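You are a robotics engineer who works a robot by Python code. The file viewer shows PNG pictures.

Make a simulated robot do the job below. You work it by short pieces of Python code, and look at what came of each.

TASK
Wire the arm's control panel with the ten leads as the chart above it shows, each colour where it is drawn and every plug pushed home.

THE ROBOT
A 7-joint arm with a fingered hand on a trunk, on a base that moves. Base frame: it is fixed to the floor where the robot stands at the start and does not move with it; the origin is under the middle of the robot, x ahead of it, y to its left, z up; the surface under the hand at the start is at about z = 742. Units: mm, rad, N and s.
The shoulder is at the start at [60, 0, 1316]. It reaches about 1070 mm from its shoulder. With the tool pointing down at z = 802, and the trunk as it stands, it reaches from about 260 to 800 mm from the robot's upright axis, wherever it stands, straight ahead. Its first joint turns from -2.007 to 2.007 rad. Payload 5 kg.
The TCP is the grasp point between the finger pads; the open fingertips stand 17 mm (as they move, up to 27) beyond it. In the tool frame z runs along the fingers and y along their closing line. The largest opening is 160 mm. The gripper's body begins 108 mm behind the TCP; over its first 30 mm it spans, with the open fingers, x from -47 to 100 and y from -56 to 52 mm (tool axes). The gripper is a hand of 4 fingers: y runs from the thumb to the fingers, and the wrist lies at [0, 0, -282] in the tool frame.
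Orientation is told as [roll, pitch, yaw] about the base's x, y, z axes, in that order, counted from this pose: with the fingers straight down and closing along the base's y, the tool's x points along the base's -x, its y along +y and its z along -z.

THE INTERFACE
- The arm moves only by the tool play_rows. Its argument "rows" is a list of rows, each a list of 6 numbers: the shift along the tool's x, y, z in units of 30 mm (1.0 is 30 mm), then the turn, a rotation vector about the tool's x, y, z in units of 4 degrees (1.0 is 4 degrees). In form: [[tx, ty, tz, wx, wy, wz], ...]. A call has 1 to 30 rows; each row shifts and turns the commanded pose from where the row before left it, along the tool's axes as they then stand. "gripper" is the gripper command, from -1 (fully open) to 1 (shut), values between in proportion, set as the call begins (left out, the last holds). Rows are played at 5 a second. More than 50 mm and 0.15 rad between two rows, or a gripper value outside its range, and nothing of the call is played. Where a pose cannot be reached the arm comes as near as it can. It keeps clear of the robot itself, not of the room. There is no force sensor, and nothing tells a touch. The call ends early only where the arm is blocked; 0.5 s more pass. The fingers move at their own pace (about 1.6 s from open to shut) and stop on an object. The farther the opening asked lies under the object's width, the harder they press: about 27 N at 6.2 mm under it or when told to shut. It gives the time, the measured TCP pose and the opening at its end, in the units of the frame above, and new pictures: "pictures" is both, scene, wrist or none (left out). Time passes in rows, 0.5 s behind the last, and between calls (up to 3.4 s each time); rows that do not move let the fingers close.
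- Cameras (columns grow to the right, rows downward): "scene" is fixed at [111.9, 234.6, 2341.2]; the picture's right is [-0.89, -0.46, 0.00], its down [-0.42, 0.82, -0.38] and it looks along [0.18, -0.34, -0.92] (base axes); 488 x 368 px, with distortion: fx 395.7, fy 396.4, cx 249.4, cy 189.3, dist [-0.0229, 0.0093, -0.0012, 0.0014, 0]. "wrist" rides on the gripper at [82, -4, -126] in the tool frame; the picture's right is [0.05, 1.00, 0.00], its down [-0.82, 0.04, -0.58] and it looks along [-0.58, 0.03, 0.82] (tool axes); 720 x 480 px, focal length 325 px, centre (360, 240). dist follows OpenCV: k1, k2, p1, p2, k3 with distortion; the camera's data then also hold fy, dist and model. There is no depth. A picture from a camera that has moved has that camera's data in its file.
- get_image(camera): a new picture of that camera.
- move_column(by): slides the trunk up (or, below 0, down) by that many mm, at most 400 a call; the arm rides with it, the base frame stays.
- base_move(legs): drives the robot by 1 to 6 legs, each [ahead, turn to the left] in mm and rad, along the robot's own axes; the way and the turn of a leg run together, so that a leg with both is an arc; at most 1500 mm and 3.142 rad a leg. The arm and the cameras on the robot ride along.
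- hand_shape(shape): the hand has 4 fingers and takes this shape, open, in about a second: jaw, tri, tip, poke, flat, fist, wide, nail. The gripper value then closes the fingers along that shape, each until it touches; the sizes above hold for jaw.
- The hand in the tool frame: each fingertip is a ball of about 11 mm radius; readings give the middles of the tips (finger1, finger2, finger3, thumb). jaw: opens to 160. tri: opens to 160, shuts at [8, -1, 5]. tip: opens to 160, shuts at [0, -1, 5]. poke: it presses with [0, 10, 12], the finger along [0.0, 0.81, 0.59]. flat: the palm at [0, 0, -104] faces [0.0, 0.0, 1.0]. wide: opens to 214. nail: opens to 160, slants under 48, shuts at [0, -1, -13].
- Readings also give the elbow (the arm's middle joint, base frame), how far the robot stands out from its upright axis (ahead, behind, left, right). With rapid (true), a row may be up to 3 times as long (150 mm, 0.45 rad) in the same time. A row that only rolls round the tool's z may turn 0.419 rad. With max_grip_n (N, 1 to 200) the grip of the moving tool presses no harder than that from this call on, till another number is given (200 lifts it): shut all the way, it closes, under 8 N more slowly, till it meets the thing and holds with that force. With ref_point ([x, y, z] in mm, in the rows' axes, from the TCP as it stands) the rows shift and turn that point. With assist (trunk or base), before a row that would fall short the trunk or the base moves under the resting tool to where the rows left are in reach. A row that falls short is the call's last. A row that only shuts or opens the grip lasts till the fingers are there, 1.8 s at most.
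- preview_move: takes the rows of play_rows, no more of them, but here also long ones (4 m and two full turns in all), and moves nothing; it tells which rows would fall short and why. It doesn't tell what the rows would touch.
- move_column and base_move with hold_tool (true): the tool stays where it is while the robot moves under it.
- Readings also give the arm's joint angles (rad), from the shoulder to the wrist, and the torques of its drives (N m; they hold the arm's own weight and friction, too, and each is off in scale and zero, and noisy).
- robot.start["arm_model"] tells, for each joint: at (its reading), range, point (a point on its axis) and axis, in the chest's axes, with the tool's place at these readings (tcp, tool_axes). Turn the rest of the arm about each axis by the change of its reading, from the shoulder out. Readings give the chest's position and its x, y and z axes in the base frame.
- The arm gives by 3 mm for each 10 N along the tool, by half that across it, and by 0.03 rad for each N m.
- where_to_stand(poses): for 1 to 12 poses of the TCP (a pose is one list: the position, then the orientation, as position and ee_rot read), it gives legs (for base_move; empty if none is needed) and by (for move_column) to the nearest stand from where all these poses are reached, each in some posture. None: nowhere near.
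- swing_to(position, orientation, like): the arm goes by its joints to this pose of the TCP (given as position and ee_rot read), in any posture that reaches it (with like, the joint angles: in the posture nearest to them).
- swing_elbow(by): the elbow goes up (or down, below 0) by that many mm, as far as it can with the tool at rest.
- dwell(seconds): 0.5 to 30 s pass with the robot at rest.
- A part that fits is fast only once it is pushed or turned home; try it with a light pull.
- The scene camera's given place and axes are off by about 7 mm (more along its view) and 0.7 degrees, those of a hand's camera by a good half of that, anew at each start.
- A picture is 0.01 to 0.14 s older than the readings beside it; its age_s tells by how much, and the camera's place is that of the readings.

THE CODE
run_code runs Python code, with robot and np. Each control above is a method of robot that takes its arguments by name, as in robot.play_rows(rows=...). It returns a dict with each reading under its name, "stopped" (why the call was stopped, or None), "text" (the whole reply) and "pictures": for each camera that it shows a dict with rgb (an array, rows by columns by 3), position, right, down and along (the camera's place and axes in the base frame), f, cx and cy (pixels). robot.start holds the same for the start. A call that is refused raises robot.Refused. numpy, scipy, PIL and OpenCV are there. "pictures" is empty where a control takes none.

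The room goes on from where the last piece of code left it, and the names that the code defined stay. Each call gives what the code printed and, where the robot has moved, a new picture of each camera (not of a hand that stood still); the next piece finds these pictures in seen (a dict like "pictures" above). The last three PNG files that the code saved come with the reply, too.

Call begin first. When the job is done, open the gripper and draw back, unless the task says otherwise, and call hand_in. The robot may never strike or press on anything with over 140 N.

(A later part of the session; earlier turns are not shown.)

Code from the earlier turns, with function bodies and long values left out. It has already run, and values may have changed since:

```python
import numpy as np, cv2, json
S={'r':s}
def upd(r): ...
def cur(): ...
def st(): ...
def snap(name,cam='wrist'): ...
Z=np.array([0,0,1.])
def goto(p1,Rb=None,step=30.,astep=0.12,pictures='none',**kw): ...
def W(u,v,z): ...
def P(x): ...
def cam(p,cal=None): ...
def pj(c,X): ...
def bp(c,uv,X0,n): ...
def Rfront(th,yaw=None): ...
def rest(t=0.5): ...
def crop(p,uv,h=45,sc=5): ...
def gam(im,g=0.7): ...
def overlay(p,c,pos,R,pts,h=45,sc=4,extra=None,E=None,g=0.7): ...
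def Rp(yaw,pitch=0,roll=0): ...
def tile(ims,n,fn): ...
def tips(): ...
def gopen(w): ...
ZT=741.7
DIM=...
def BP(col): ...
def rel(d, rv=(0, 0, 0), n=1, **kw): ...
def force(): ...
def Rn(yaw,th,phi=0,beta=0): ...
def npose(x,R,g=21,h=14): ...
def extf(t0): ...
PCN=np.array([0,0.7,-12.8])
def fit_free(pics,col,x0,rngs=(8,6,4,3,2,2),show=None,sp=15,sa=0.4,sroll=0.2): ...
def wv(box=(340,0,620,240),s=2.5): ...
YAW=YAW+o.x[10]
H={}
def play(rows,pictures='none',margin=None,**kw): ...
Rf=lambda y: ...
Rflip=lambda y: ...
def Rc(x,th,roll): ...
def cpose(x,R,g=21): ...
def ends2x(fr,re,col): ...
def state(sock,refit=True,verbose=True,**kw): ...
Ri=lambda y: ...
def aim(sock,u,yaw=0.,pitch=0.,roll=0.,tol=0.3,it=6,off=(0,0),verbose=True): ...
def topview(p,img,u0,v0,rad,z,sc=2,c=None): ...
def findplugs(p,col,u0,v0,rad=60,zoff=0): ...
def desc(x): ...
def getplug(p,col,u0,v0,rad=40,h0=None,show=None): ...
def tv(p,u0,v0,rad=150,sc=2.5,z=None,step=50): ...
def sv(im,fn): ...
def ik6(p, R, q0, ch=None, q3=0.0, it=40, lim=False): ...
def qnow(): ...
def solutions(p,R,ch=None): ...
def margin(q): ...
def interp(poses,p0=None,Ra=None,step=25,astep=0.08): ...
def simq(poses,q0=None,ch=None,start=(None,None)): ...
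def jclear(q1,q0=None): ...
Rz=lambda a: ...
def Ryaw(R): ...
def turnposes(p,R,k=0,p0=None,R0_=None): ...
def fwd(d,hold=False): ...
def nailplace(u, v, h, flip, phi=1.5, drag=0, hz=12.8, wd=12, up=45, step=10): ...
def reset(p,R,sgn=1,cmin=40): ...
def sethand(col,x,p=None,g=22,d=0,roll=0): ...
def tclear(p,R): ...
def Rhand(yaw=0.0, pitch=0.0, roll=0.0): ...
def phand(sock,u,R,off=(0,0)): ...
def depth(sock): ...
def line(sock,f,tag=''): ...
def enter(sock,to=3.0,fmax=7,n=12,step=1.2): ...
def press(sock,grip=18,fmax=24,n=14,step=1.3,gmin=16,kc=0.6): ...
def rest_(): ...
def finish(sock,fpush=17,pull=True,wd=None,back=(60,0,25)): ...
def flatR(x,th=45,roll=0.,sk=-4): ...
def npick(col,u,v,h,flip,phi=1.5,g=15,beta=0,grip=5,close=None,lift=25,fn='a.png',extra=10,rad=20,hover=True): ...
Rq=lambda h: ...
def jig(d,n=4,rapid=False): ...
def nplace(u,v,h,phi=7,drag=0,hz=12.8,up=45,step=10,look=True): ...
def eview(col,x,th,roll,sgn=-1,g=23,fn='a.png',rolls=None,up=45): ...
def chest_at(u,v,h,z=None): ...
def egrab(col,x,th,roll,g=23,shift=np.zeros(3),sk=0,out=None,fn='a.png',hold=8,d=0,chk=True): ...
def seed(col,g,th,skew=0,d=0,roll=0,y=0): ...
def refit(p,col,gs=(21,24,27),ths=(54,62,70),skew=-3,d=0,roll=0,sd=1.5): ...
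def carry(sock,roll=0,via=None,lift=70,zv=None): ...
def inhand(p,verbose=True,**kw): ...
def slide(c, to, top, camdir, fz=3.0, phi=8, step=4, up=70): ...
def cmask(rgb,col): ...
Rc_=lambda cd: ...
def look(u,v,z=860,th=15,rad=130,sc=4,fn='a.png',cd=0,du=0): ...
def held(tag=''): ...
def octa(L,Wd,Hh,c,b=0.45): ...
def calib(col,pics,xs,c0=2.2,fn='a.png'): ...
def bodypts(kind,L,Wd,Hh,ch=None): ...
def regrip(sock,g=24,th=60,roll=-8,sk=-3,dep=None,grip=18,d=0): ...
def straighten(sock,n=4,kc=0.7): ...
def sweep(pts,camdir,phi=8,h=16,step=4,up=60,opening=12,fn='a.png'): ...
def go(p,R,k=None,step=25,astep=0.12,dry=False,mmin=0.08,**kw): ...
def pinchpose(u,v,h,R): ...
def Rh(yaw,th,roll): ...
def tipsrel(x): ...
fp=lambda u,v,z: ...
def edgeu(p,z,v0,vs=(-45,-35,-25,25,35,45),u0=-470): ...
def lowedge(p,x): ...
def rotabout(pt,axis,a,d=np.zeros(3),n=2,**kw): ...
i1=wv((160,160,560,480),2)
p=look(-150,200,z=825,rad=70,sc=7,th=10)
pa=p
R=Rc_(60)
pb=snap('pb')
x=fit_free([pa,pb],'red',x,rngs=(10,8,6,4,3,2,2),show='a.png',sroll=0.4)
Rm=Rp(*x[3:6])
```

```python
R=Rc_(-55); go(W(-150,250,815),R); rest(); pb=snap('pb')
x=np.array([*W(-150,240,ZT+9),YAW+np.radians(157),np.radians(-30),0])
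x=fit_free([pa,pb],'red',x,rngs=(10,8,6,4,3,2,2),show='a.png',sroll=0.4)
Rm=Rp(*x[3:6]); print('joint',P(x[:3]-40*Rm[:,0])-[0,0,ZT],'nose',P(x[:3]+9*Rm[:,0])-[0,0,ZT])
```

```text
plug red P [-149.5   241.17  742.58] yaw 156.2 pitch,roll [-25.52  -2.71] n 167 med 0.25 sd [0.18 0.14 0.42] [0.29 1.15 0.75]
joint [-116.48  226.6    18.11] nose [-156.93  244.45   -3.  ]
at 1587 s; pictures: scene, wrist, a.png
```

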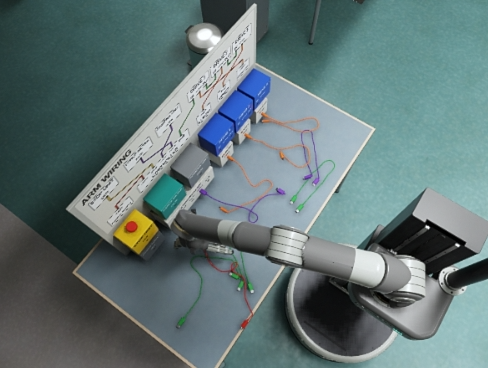

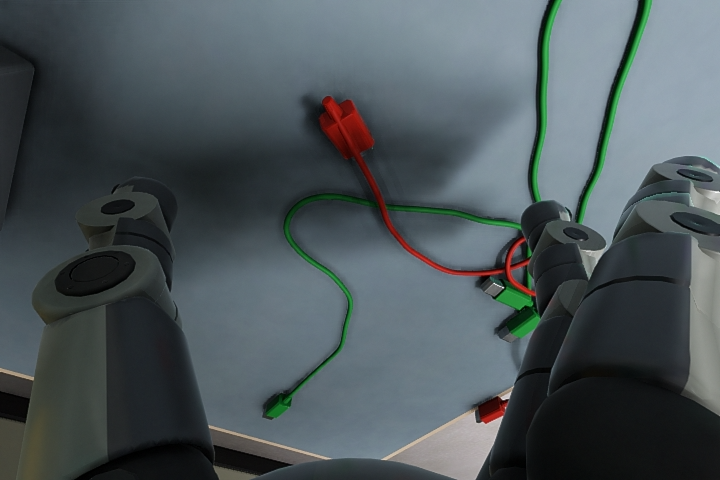

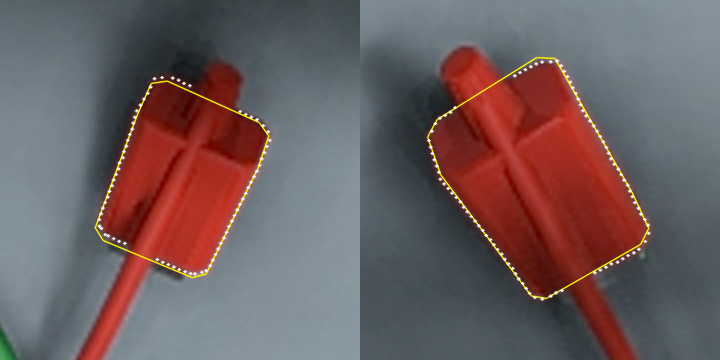

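```python
upd(robot.hand_shape(shape='tip'))
pts=[(-157+44*np.cos(np.radians(a)),244+44*np.sin(np.radians(a))) for a in (-56,-25,5,35)]
sweep(pts,-55,phi=8,h=19,up=60)
rest(); p=snap('o'); sv(tv(p,-150,250,70,6,step=20),'b.png')
```

```text
[54.  22.7 56.8 20.8] [ 1.2 -0.1 -0.6]
[ 0.4 -0.3 -0.7]
at 1603 s; pictures: scene, wrist, b.png
```

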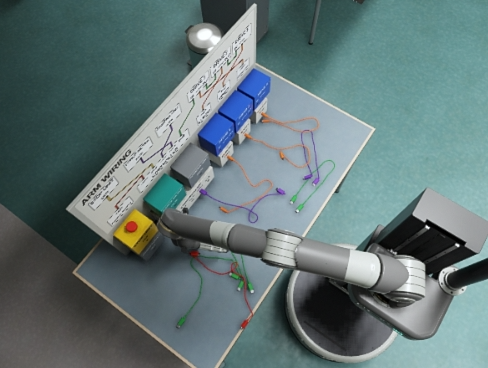

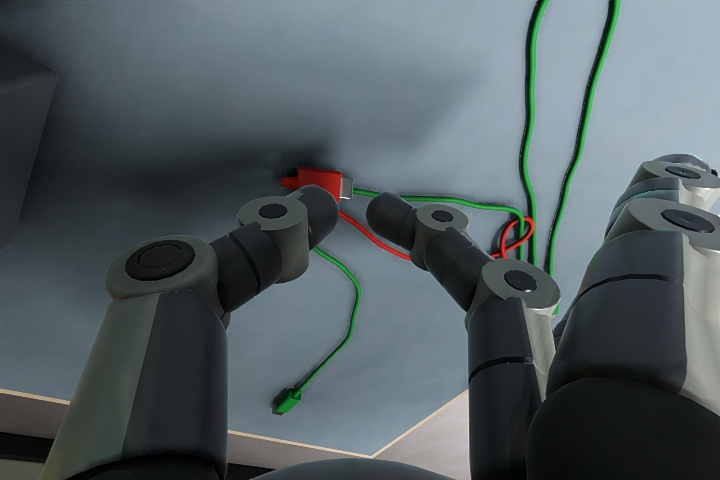

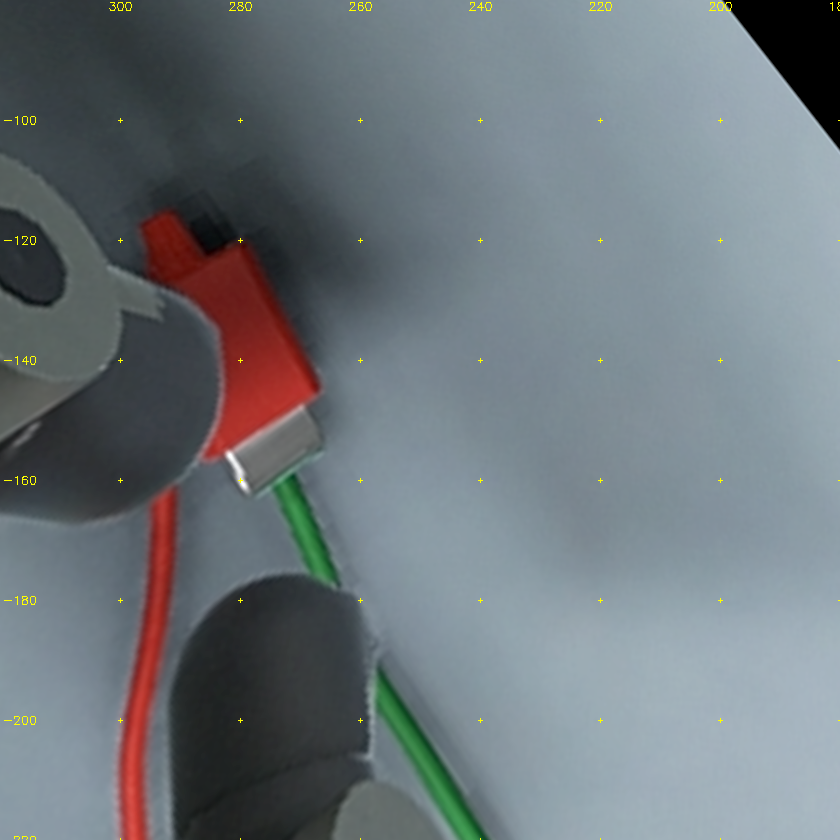

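```python
upd(robot.hand_shape(shape='nail')); pa=look(-140,285,z=825,rad=60,sc=7,th=5,cd=-40)
x=np.array([*W(-152,274,ZT+8),YAW+np.radians(207),0,0])
x=fit_free([pa],'red',x,rngs=(8,6,4,3,2,2),show='b.png',sroll=0.3,sp=4)
```

```text
plug red P [-150.53  274.94  750.92] yaw -150.7 pitch,roll [  5.53 -13.3 ] n 72 med 0.2 sd [1.05 1.02 3.37] [1.15 2.85 3.67]
at 1606 s; pictures: scene, wrist, a.png, b.png
```

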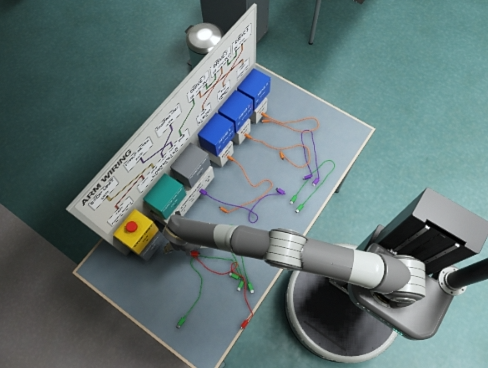

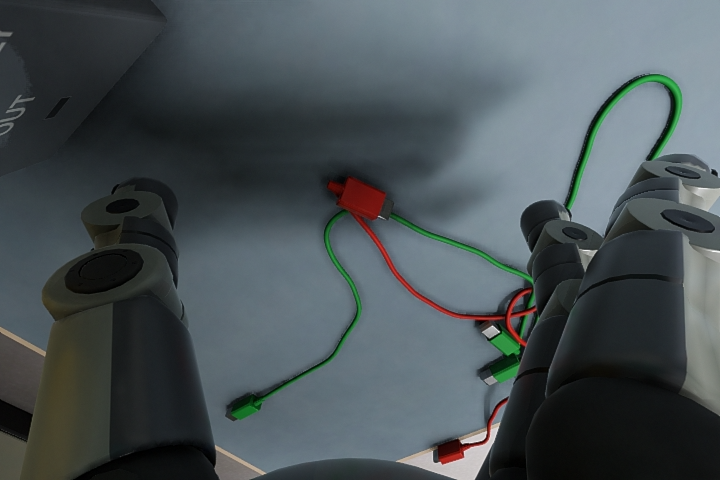

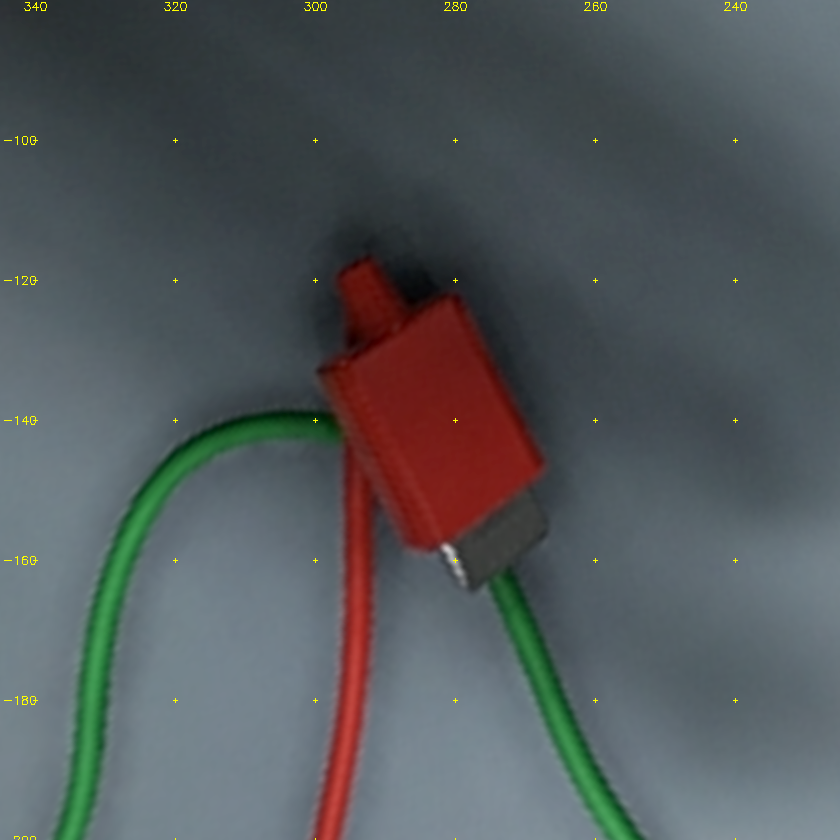

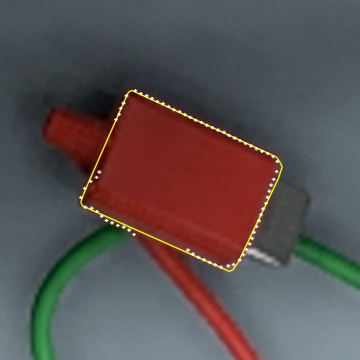

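```python
def npick2(col,x,flip,g=15,h=15,phi=1.5,beta=0,grip=5,close=0,lift=25,extra=10,fn='a.png',view=True,wd=None):
    wd=DIM[col][2] if wd is None else wd; ims=[]; Rf=lambda x:Rn(x[3]+np.pi*flip+np.radians(beta),0,np.radians(phi)); R=Rf(x)
    if S['r']['shape']!='nail': upd(robot.hand_shape(shape='nail'))
    play([[0]*6]*2,gripper=gopen(wd+extra),max_grip_n=grip)
    go(npose(x,R,g,15)+Z*70,R); goto(npose(x,R,g,15)+Z*22,R,15); rest(); p=snap('np')
    if view:
        y=fit_free([p],col,x,rngs=(8,6,4,3,2,2),sp=3,sa=0.15); c=cam(p)[0]; d=y[:3]-c; y[:3]=c+d*(x[2]-c[2])/d[2]; x=y; R=Rf(x)
    ims.append(overlay(p,cam(p),x[:3],Rp(*x[3:6]),BP(col),h=60))
    pg=npose(x,R,g,h); goto(pg+Z*6,R,6); t0=force()[1]; goto(pg+Z*2,R,2)
    for i in range(4):
        if extf(t0)[2]>2.2 or tips()[[1,3],2].mean()-ZT<h+0.3: break
        rel([0,0,-1])
    print('down',(tips()[:,2]-ZT).round(1),extf(t0).round(1)); ims.append(gam(crop(snap('np1'),(355,215),60,4)))
    up=[float(v) for v in cur()[1].T@Z*lift/5/30]+[0,0,0]
    r=play([[0]*6]*3+[up]*5,gripper=gopen(close))
    print('held',r['opening'],r['fingertips']); ims.append(gam(crop(snap('np2'),(355,215),60,4)))
    tile(ims,3,fn); H['nail']=dict(flip=flip,phi=phi,beta=beta,col=col,g=g); return x
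x[2]=ZT+9; rel(Z*40,n=2); x=npick2('red',x,True,g=13,h=14,lift=40)
```

```text
Traceback (most recent call last):
  File "code172", line 5, in go
    try: return _go(p,R,k,step,astep,dry,mmin,**kw)
                ~~~^^^^^^^^^^^^^^^^^^^^^^^^^^^^^^^^
  File "code105", line 19, in go
    ps,d,s=ok[0]; r=path(ps,step=step,astep=astep,**kw)
                    ~~~~^^^^^^^^^^^^^^^^^^^^^^^^^^^^^^^
  File "code69", line 28, in path
    r=play(rows,**kw)
  File "code69", line 17, in play
    if c<margin and c<c0-1.0: raise RuntimeError('clearance %.1f at row %d sphere %s obstacle %s'%(c,k,SPH[i],OBS[j]))
                              ^^^^^^^^^^^^^^^^^^^^^^^^^^^^^^^^^^^^^^^^^^^^^^^^^^^^^^^^^^^^^^^^^^^^^^^^^^^^^^^^^^^^^^^^
RuntimeError: clearance 5.1 at row 14 sphere [ 30. 122. -12.  12.] obstacle ((0, 89), (-38, 258), (754, 852))
at 1610 s; pictures: scene, wrist
```

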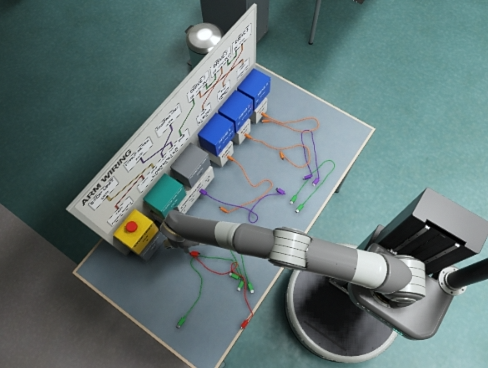

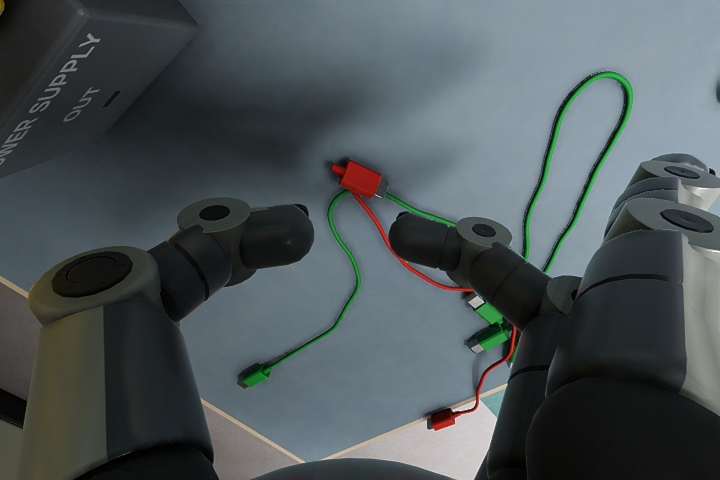

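```python
goto(W(-230,280,860),cur()[1]); go(W(-230,280,860),Rc_(209)); x=npick2('red',x,True,g=13,h=14,lift=40)
```

```text
posture differs [ 1.65  0.98  0.72  1.52 -1.01  1.08 -1.51] {'q': array([ 1.18,  0.83, -0.  ,  1.53, -0.19,  0.91, -1.96]), 'margin': np.float64(0.66), 'q6min': np.float64(0.78), 'err': np.float64(0.001)}
plug red P [-149.09  275.21  748.73] yaw -152.8 pitch,roll [ -0.99 -37.37] n 81 med 0.06 sd [0.29 0.16 0.7 ] [0.23 0.99 1.06]
down [19.5 13.2 15.7 13.7] [-0.2  0.3 -0.4]
held 8.4 [[30.4, 101.4, 1.4], [-0.4, 13.1, -12.3], [-30.7, 101.2, 2.0], [0.0, -19.2, -13.6]]
at 1630 s; pictures: scene, wrist, a.png
```

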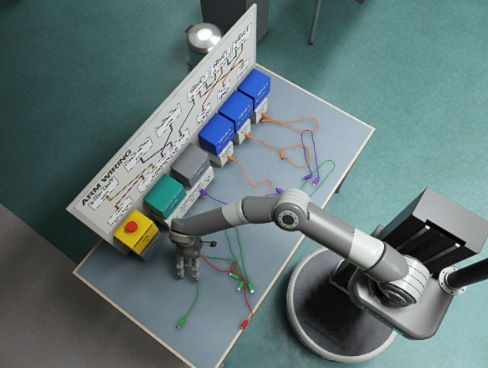

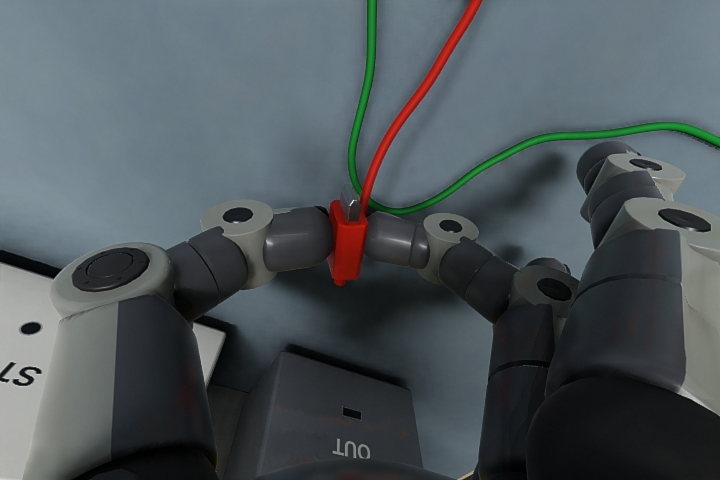

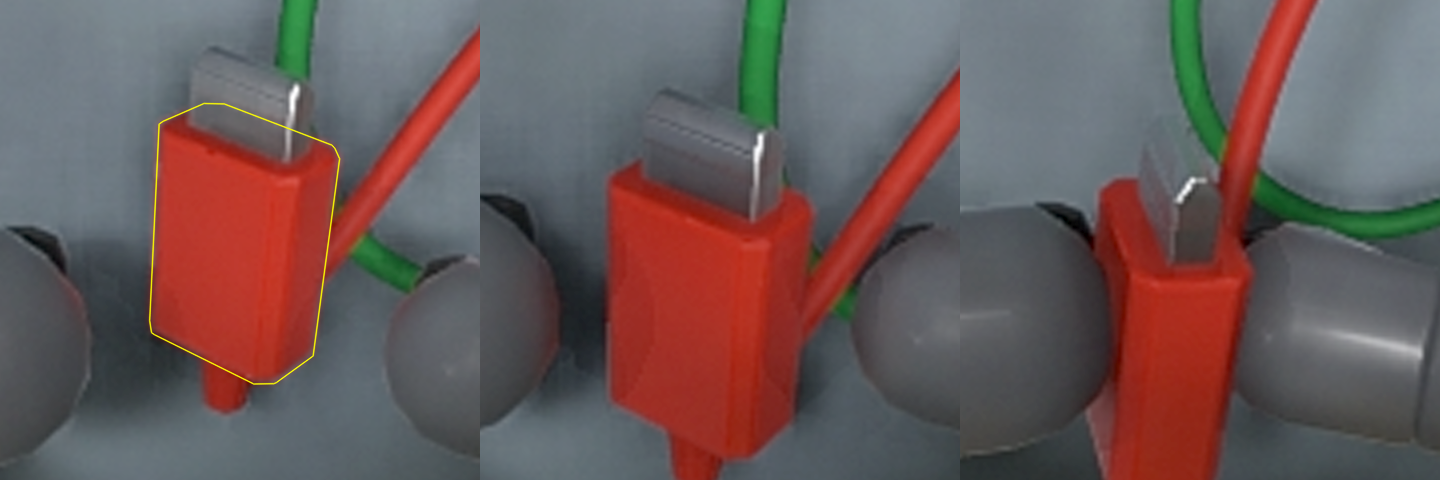

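```python
R=cur()[1]; goto(W(-215,280,ZT+150),R,12); held(); i1=wv((200,60,520,380),2)
sv(i1,'a.png')
```

```text
opening 7.4 z 892
at 1633 s; pictures: scene, wrist, a.png
```

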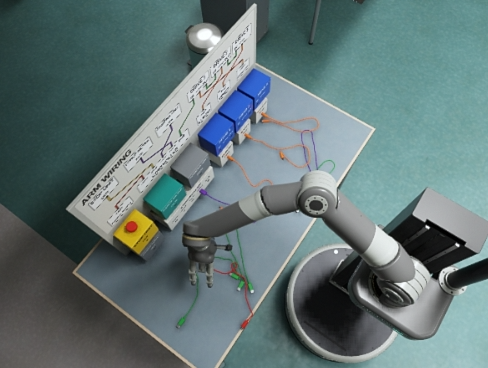

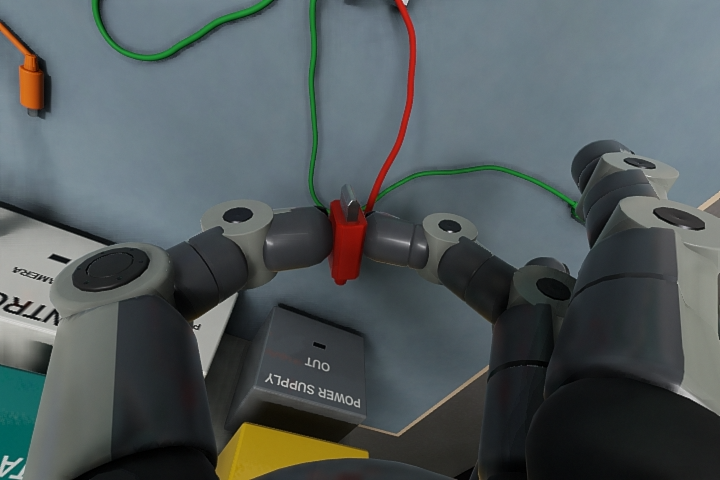

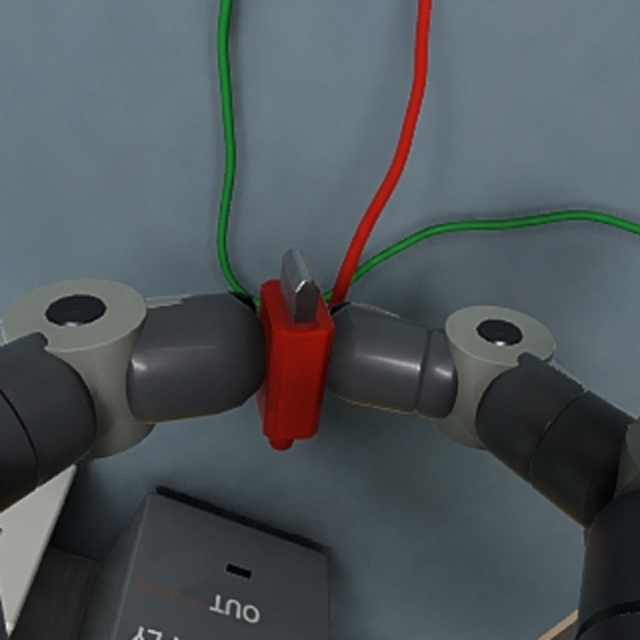

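```python
R=Rn(YAW+np.radians(215+180),0,np.radians(6))
goto(W(-300,215,ZT+150),cur()[1],14); held(); goto(W(-370,140,ZT+70),R,14); held()
pe=W(-400,100,ZT+14.5)-R@PCN; goto(pe+Z*8,R,10); t0=force()[1]; goto(pe,R,3); print((tips()[:,2]-ZT).round(1),extf(t0).round(1)); ims=[wv((240,120,480,300),2.5)]
for w in (12,18,40): play([[0]*6],gripper=gopen(w))
ims.append(wv((240,120,480,300),2.5)); print((tips()[:,2]-ZT).round(1)); tile(ims,2,'a.png')
```

```text
opening 7.4 z 891
 opening 7.4 z 811
[11.3 15.7 11.9 13.9] [ 0.4 -0.  -1.2]
[26.5 18.3 30.8 12.8]
at 1643 s; pictures: scene, wrist, a.png
```

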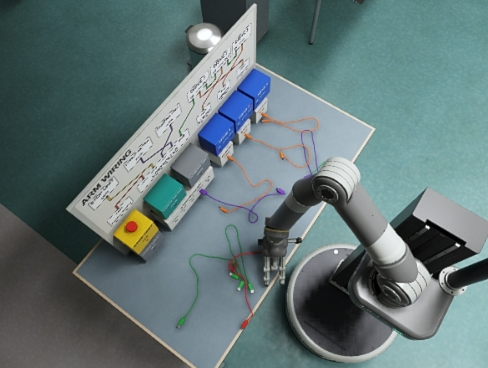

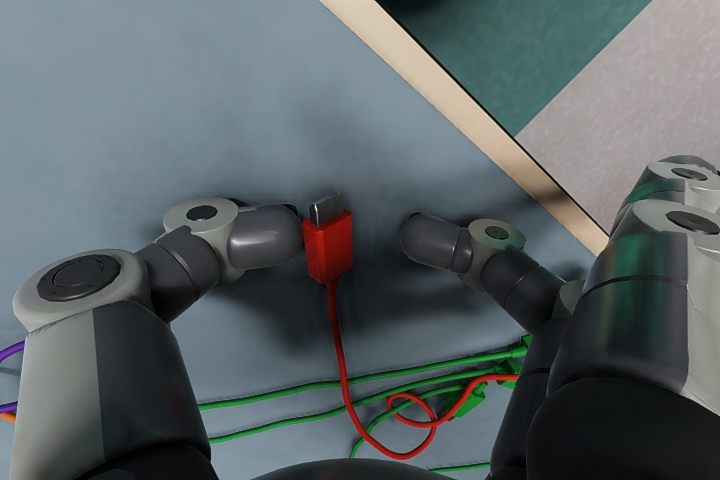

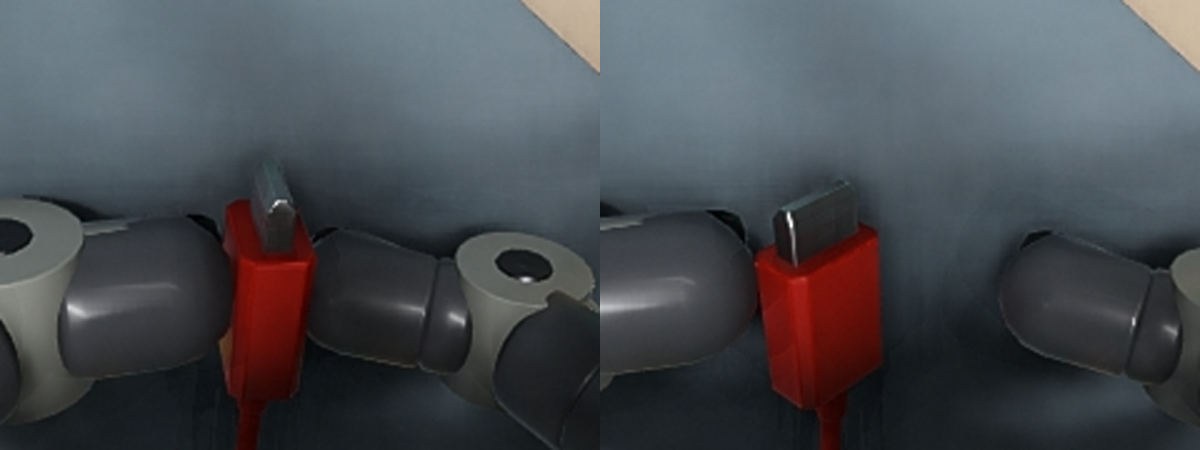

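```python
R=cur()[1]; rel(-R[:,1]*[1,1,0]*10+Z*2,n=3); ims=[wv((240,120,480,300),2.5)]; rel(Z*40,n=3); rest(); pa=snap('pa'); ims.append(wv((240,80,480,260),2.5)); tile(ims,2,'a.png')
```

```text
at 1646 s; pictures: scene, wrist, a.png
```

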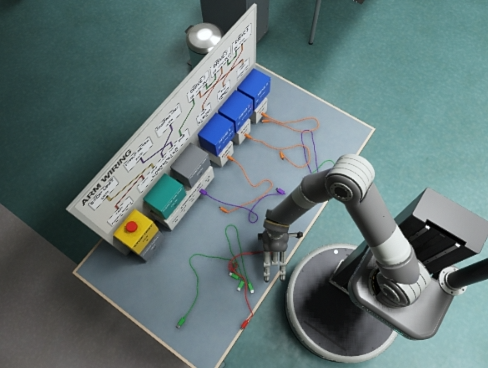

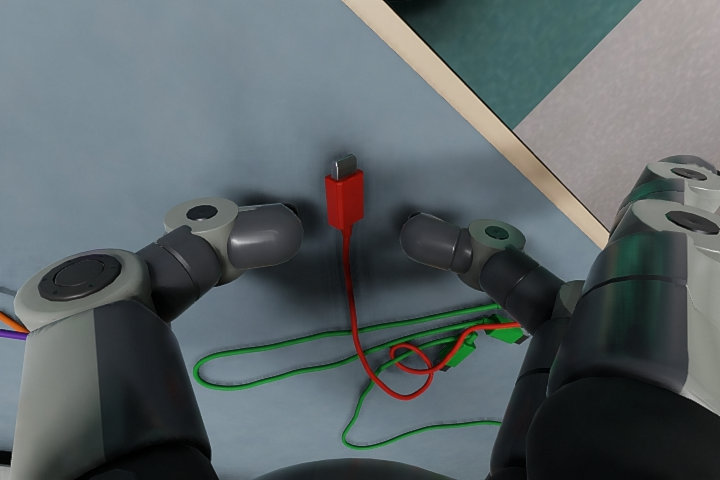

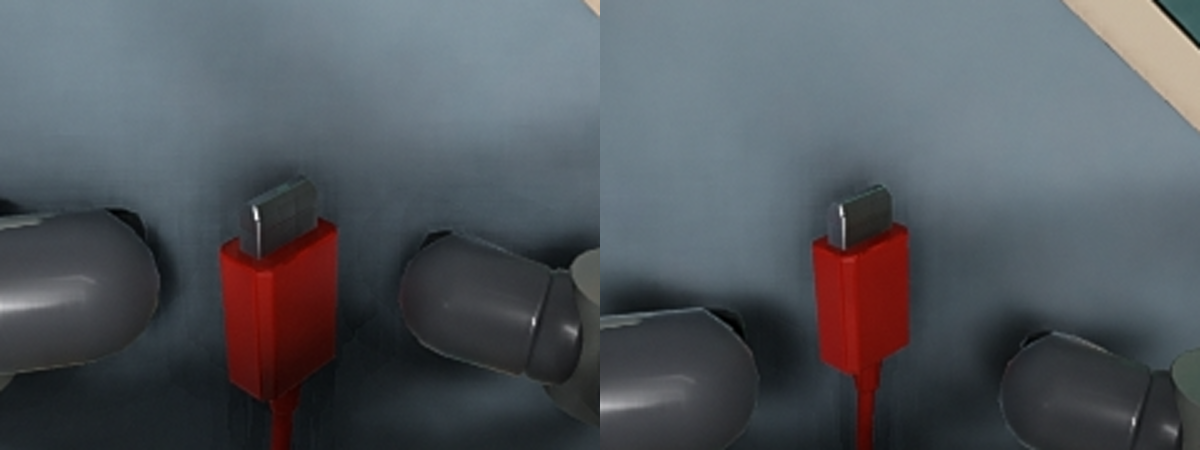

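```python
x=np.array([*W(-410,95,ZT+10.5),YAW+np.radians(215),0,np.radians(55)])
c=cam(pa); e=bp(c,(345,178),W(0,0,ZT+12),Z); print(P(e)); x[:2]=e[:2]
x=fit_free([pa],'red',x,rngs=(8,6,4,3,2,2),show='b.png',sroll=0.3,sp=3); x[2]=ZT+10.5
rel(Z*40,n=2); x=npick2('red',x,False,g=14,h=13,lift=15,extra=10,wd=20,phi=3)
```

```text
[-399.66   88.94  753.7 ]
plug red P [-400.12   88.19  750.72] yaw -141.1 pitch,roll [ 0.12 41.12] n 81 med 0.04 sd [0.31 0.25 0.79] [0.26 0.99 1.04]
posture differs [ 0.86  0.7  -0.57  2.25  0.77  0.46  0.19] {'q': array([ 1.39,  0.6 ,  0.  ,  2.25, -0.26,  0.32,  1.17]), 'margin': np.float64(0.18), 'q6min': np.float64(0.23), 'err': np.float64(0.001)}
plug red P [-399.94   87.12  749.43] yaw -141.3 pitch,roll [ 0.57 43.25] n 108 med 0.07 sd [0.25 0.19 0.45] [0.23 0.79 0.69]
down [21.7 14.7 23.9 13.5] [-1.3 -0.4  2.4]
held 8.3 [[29.8, 100.2, 1.4], [0.1, 11.0, -12.1], [-30.6, 99.4, 2.3], [0.1, -19.5, -14.9]]
at 1662 s; pictures: scene, wrist, b.png, a.png
```

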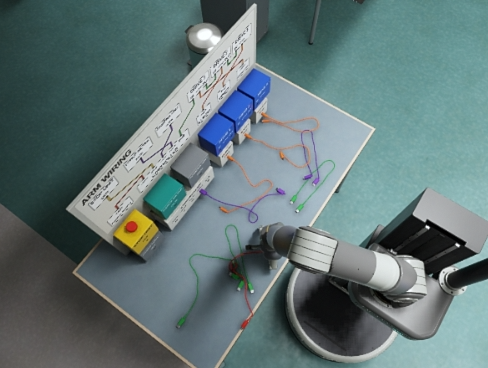

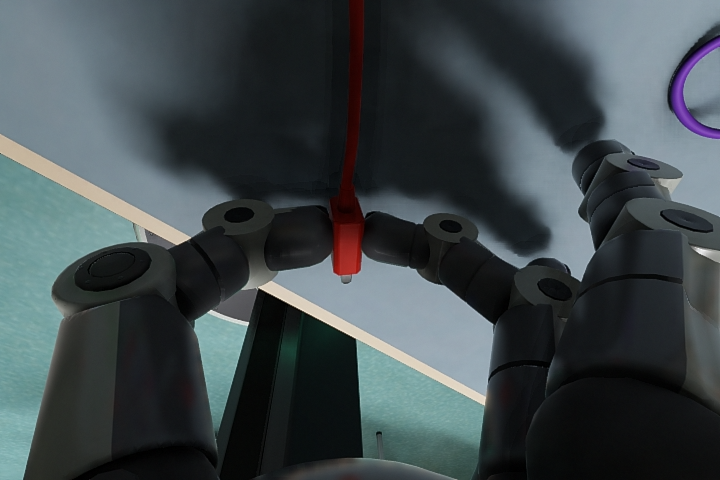

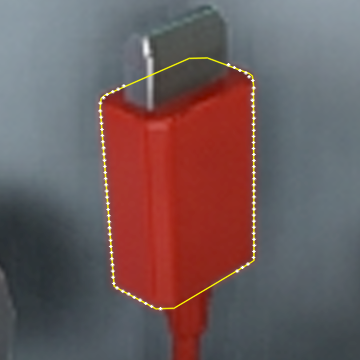

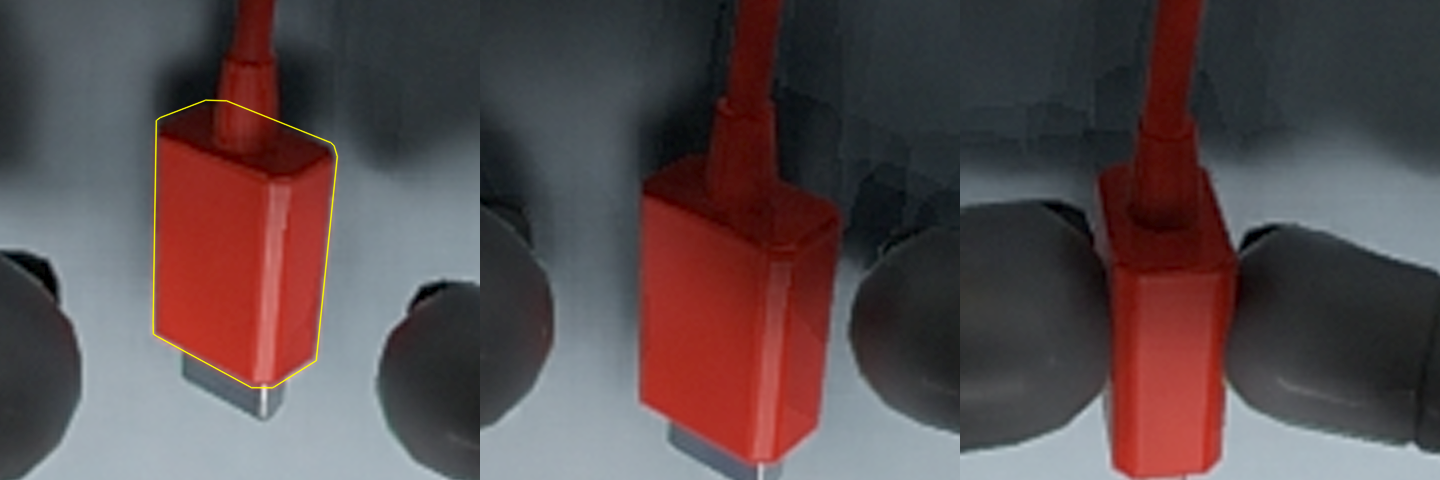

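```python
def Rnp(h,phi=6): n=H['nail']; return Rn(YAW+np.radians(h+n['beta'])+np.pi*n['flip'],0,np.radians(phi))
pp=lambda u,v,z,R:W(u,v,ZT+z)-R@PCN
R=Rnp(-100); go(pp(-450,115,26,R),R,step=8); R=Rnp(-70); goto(pp(-456,100,22,R),R,6); R=Rnp(-84); goto(pp(-455,90,20,R),R,5); held()
t0=force()[1]; goto(pp(-455,86,14,R),R,3); print((tips()[:,2]-ZT).round(1),extf(t0).round(1)); ims=[wv((240,120,480,300),2)]
for w in (12,18,24): play([[0]*6],gripper=gopen(w))
ims.append(wv((240,120,480,300),2)); play([[0]*6]*2,gripper=gopen(36)); ims.append(wv((240,120,480,300),2)); tile(ims,3,'a.png')
```

```text
posture differs [ 1.36  0.72  0.05  2.41  0.78 -0.13 -0.3 ] {'q': array([ 1.17,  0.73, -0.14,  2.41,  2.63,  0.11, -2.21]), 'margin': np.float64(0.15), 'q6min': np.float64(0.08), 'err': np.float64(0.001)}
 opening 8.2 z 749
[10.4 14.6  9.2 13.8] [ 0.6  0.3 -1.1]
at 1671 s; pictures: scene, wrist, a.png
```

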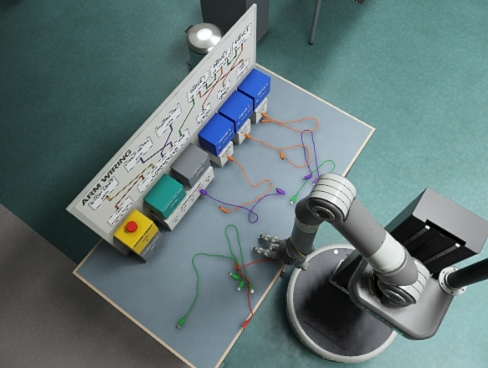

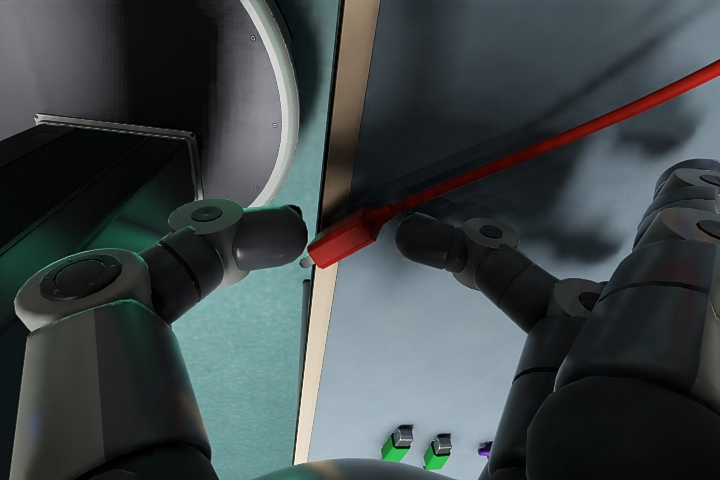

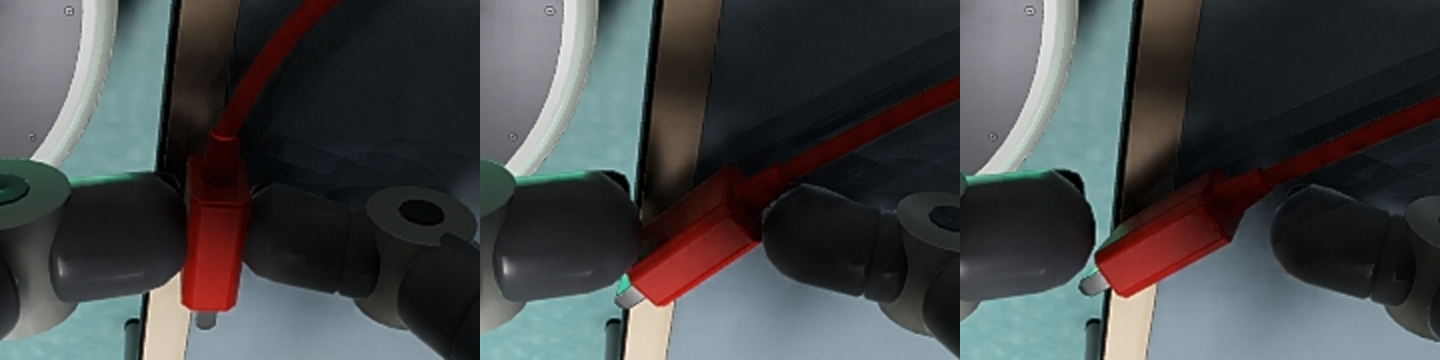

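```python
play([[0]*6],gripper=gopen(46)); rel(Z*90,n=4); goto(W(-330,200,900),cur()[1]); p=look(-320,230,z=850,rad=150,sc=4,th=10,cd=0); st()
```

```text
posture differs [ 0.5   0.84 -0.81  1.97  0.84  0.67  1.02] {'q': array([ 1.13,  0.64, -0.04,  1.98, -0.24,  0.42,  2.  ]), 'margin': np.float64(0.5), 'q6min': np.float64(0.42), 'err': np.float64(0.001)}
pos [326.7, -10.5, 849.7] rot [0.004, 0.175, 3.011] open 158.2 q [0.504, 0.841, -0.806, 1.976, 0.838, 0.67, 1.019] t 1678.8
at 1679 s; pictures: scene, wrist, a.png
```

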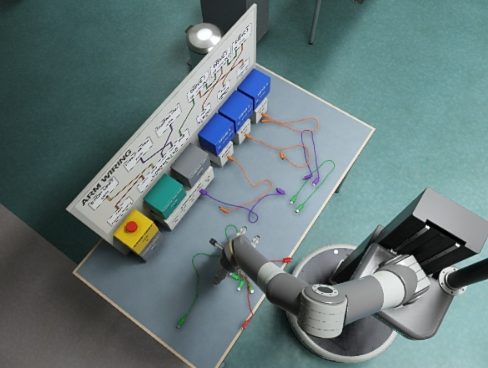

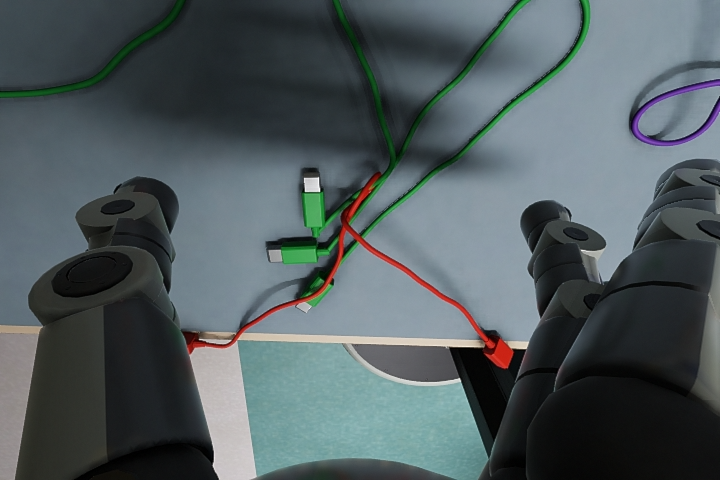

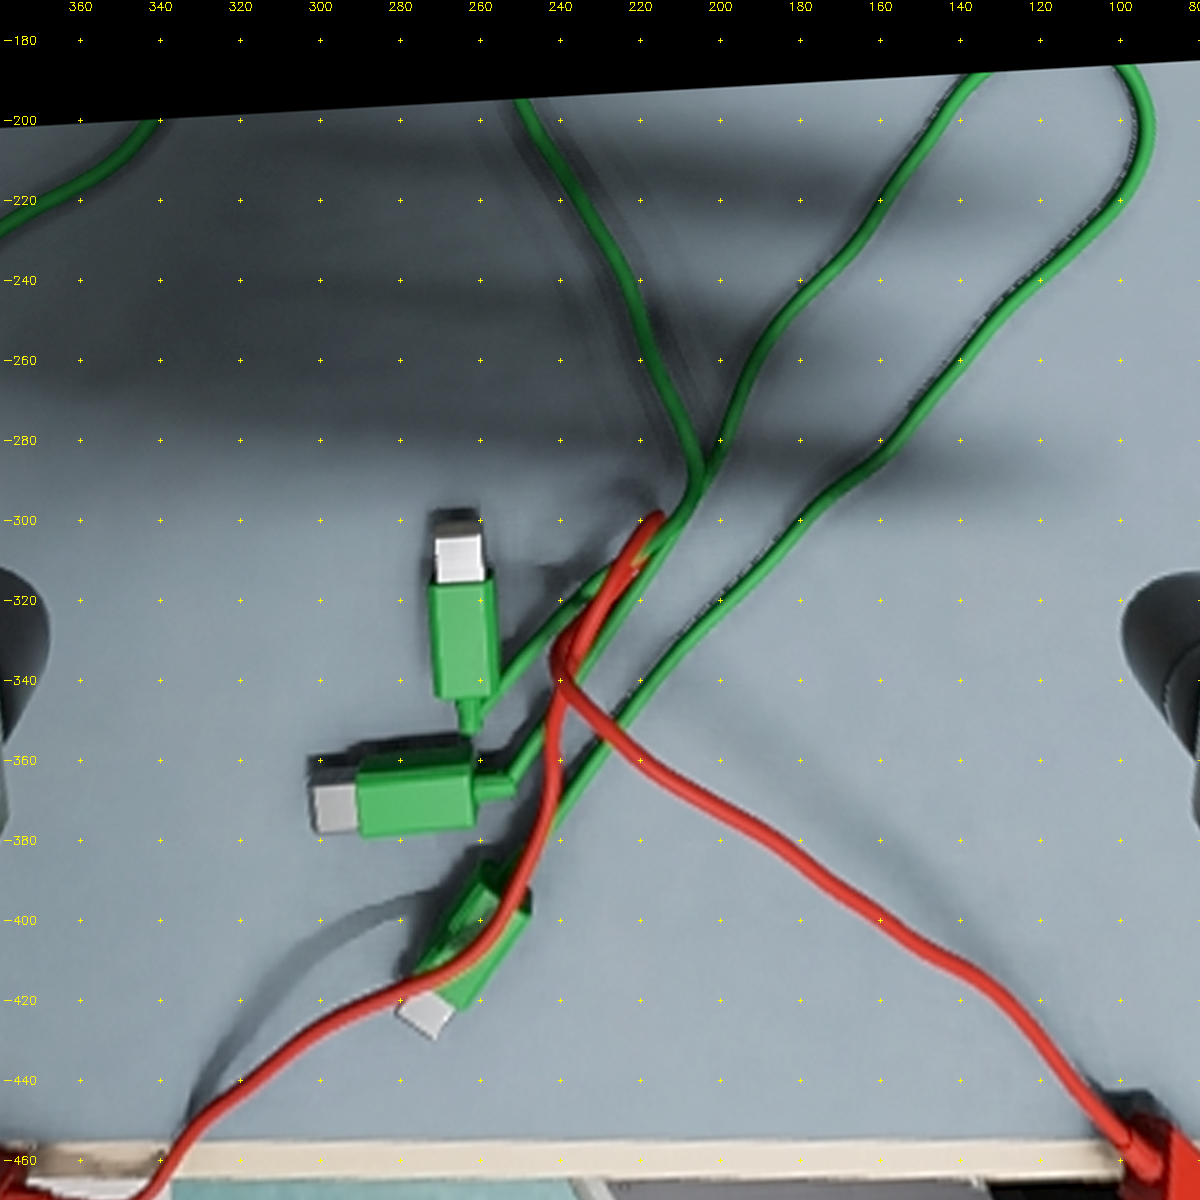

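```python
R=Rfront(np.radians(-12),YAW+np.radians(60)); go(W(-300,255,815),R); rest(); pa=snap('pa')
q=pj(cam(pa),W(-325,230,ZT+12)); print(q); sv(gam(crop(pa,q,90,6)),'a.png')
```

```text
[339.65 196.  ]
at 1682 s; pictures: scene, wrist, a.png
```

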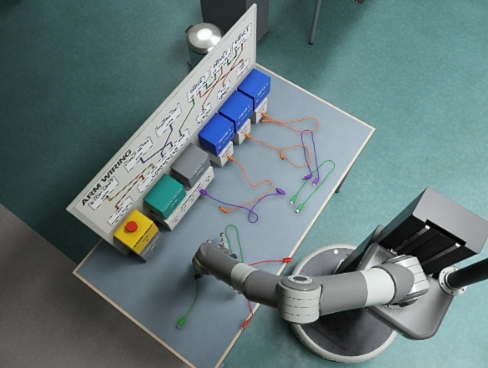

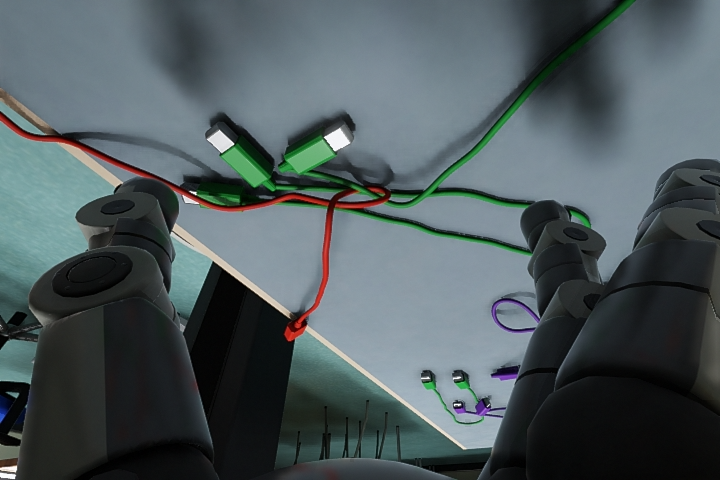

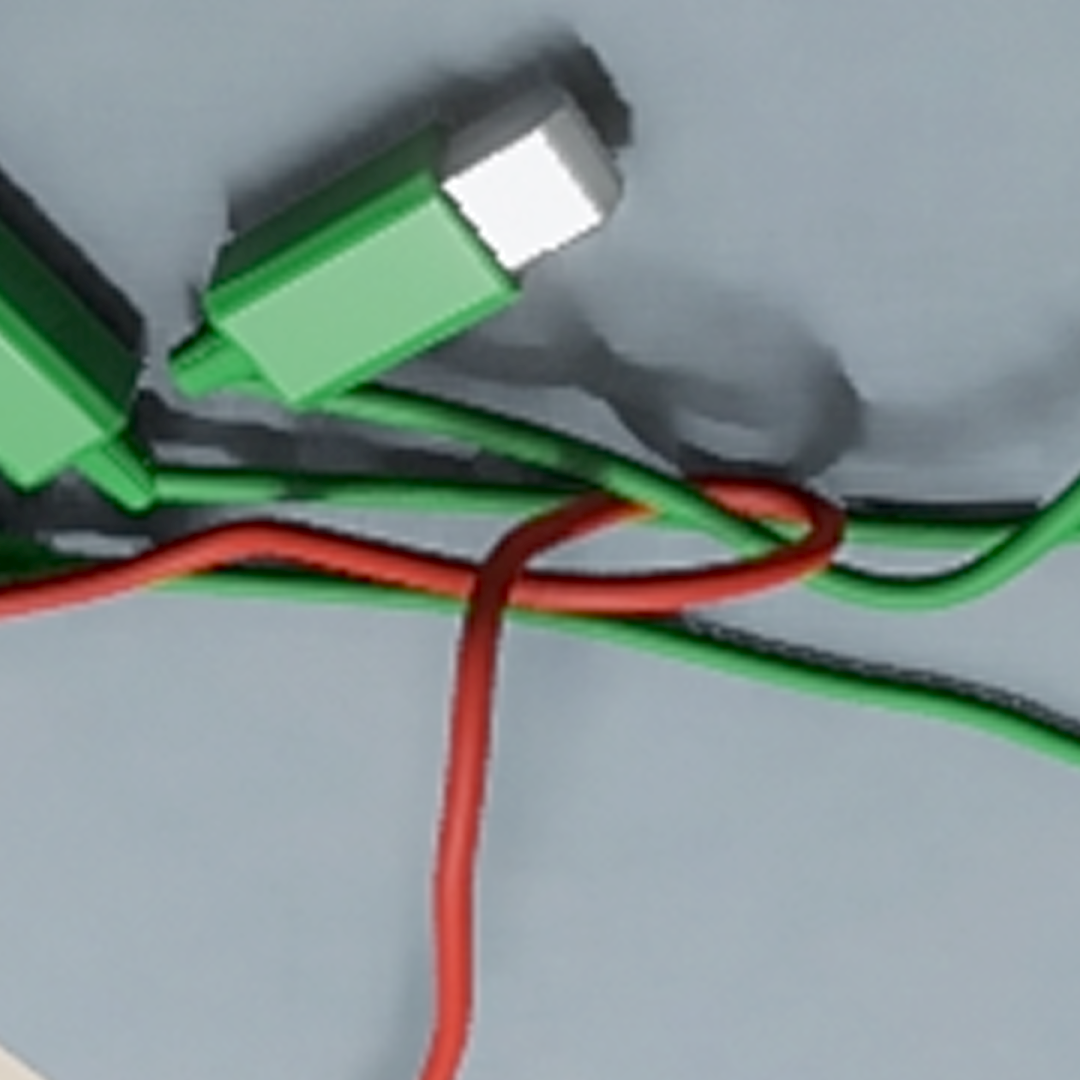

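```python
goto(cur()[0]+Z*70,cur()[1]); x=npick('green',-257,535,90,True,grip=5,close=0,lift=25,phi=3); held()
R=Rnp(100); goto(pp(-330,575,35,R),R,12); R=Rnp(115); goto(pp(-420,560,30,R),R,12); R=Rnp(100); goto(pp(-490,515,30,R),R,12); held(); i1=wv((160,120,560,480),1.5)
R=Rnp(35); goto(pp(-470,530,26,R),R,8); rest(); i2=wv((160,120,560,480),1.5); held()
x=nplace(-461,545,88,phi=7,drag=10); tile([i1,i2],2,'a.png')
```

```text
plug green P [-256.43  536.35  747.7 ] yaw 88.6 pitch,roll [0.01 0.02] bias 0.47 n 70 med 0.07
plug green P [-257.3  536.4  747.7] yaw 88.8 pitch,roll [0.01 0.02] bias 0.53 n 77 med 0.09
down True [21.9 13.6 21.2 13.6] [-0.9 -0.3  2.8]
held 11.4 [[30.4, 101.2, 1.9], [-0.2, 15.3, -11.2], [-30.2, 100.7, 1.4], [0.3, -20.3, -13.8]]
 opening 11.4 z 765
 opening 11.3 z 759
 opening 11.1 z 752
tips [10.7 13.   9.7 11.2] [ 0.4  0.6 -1.1]
plug green P [-463.43  557.86  747.7 ] yaw 90.2 pitch,roll [-0.  0.] bias 0.44 n 71 med 0.08
at 1715 s; pictures: scene, wrist, b.png, a.png
```

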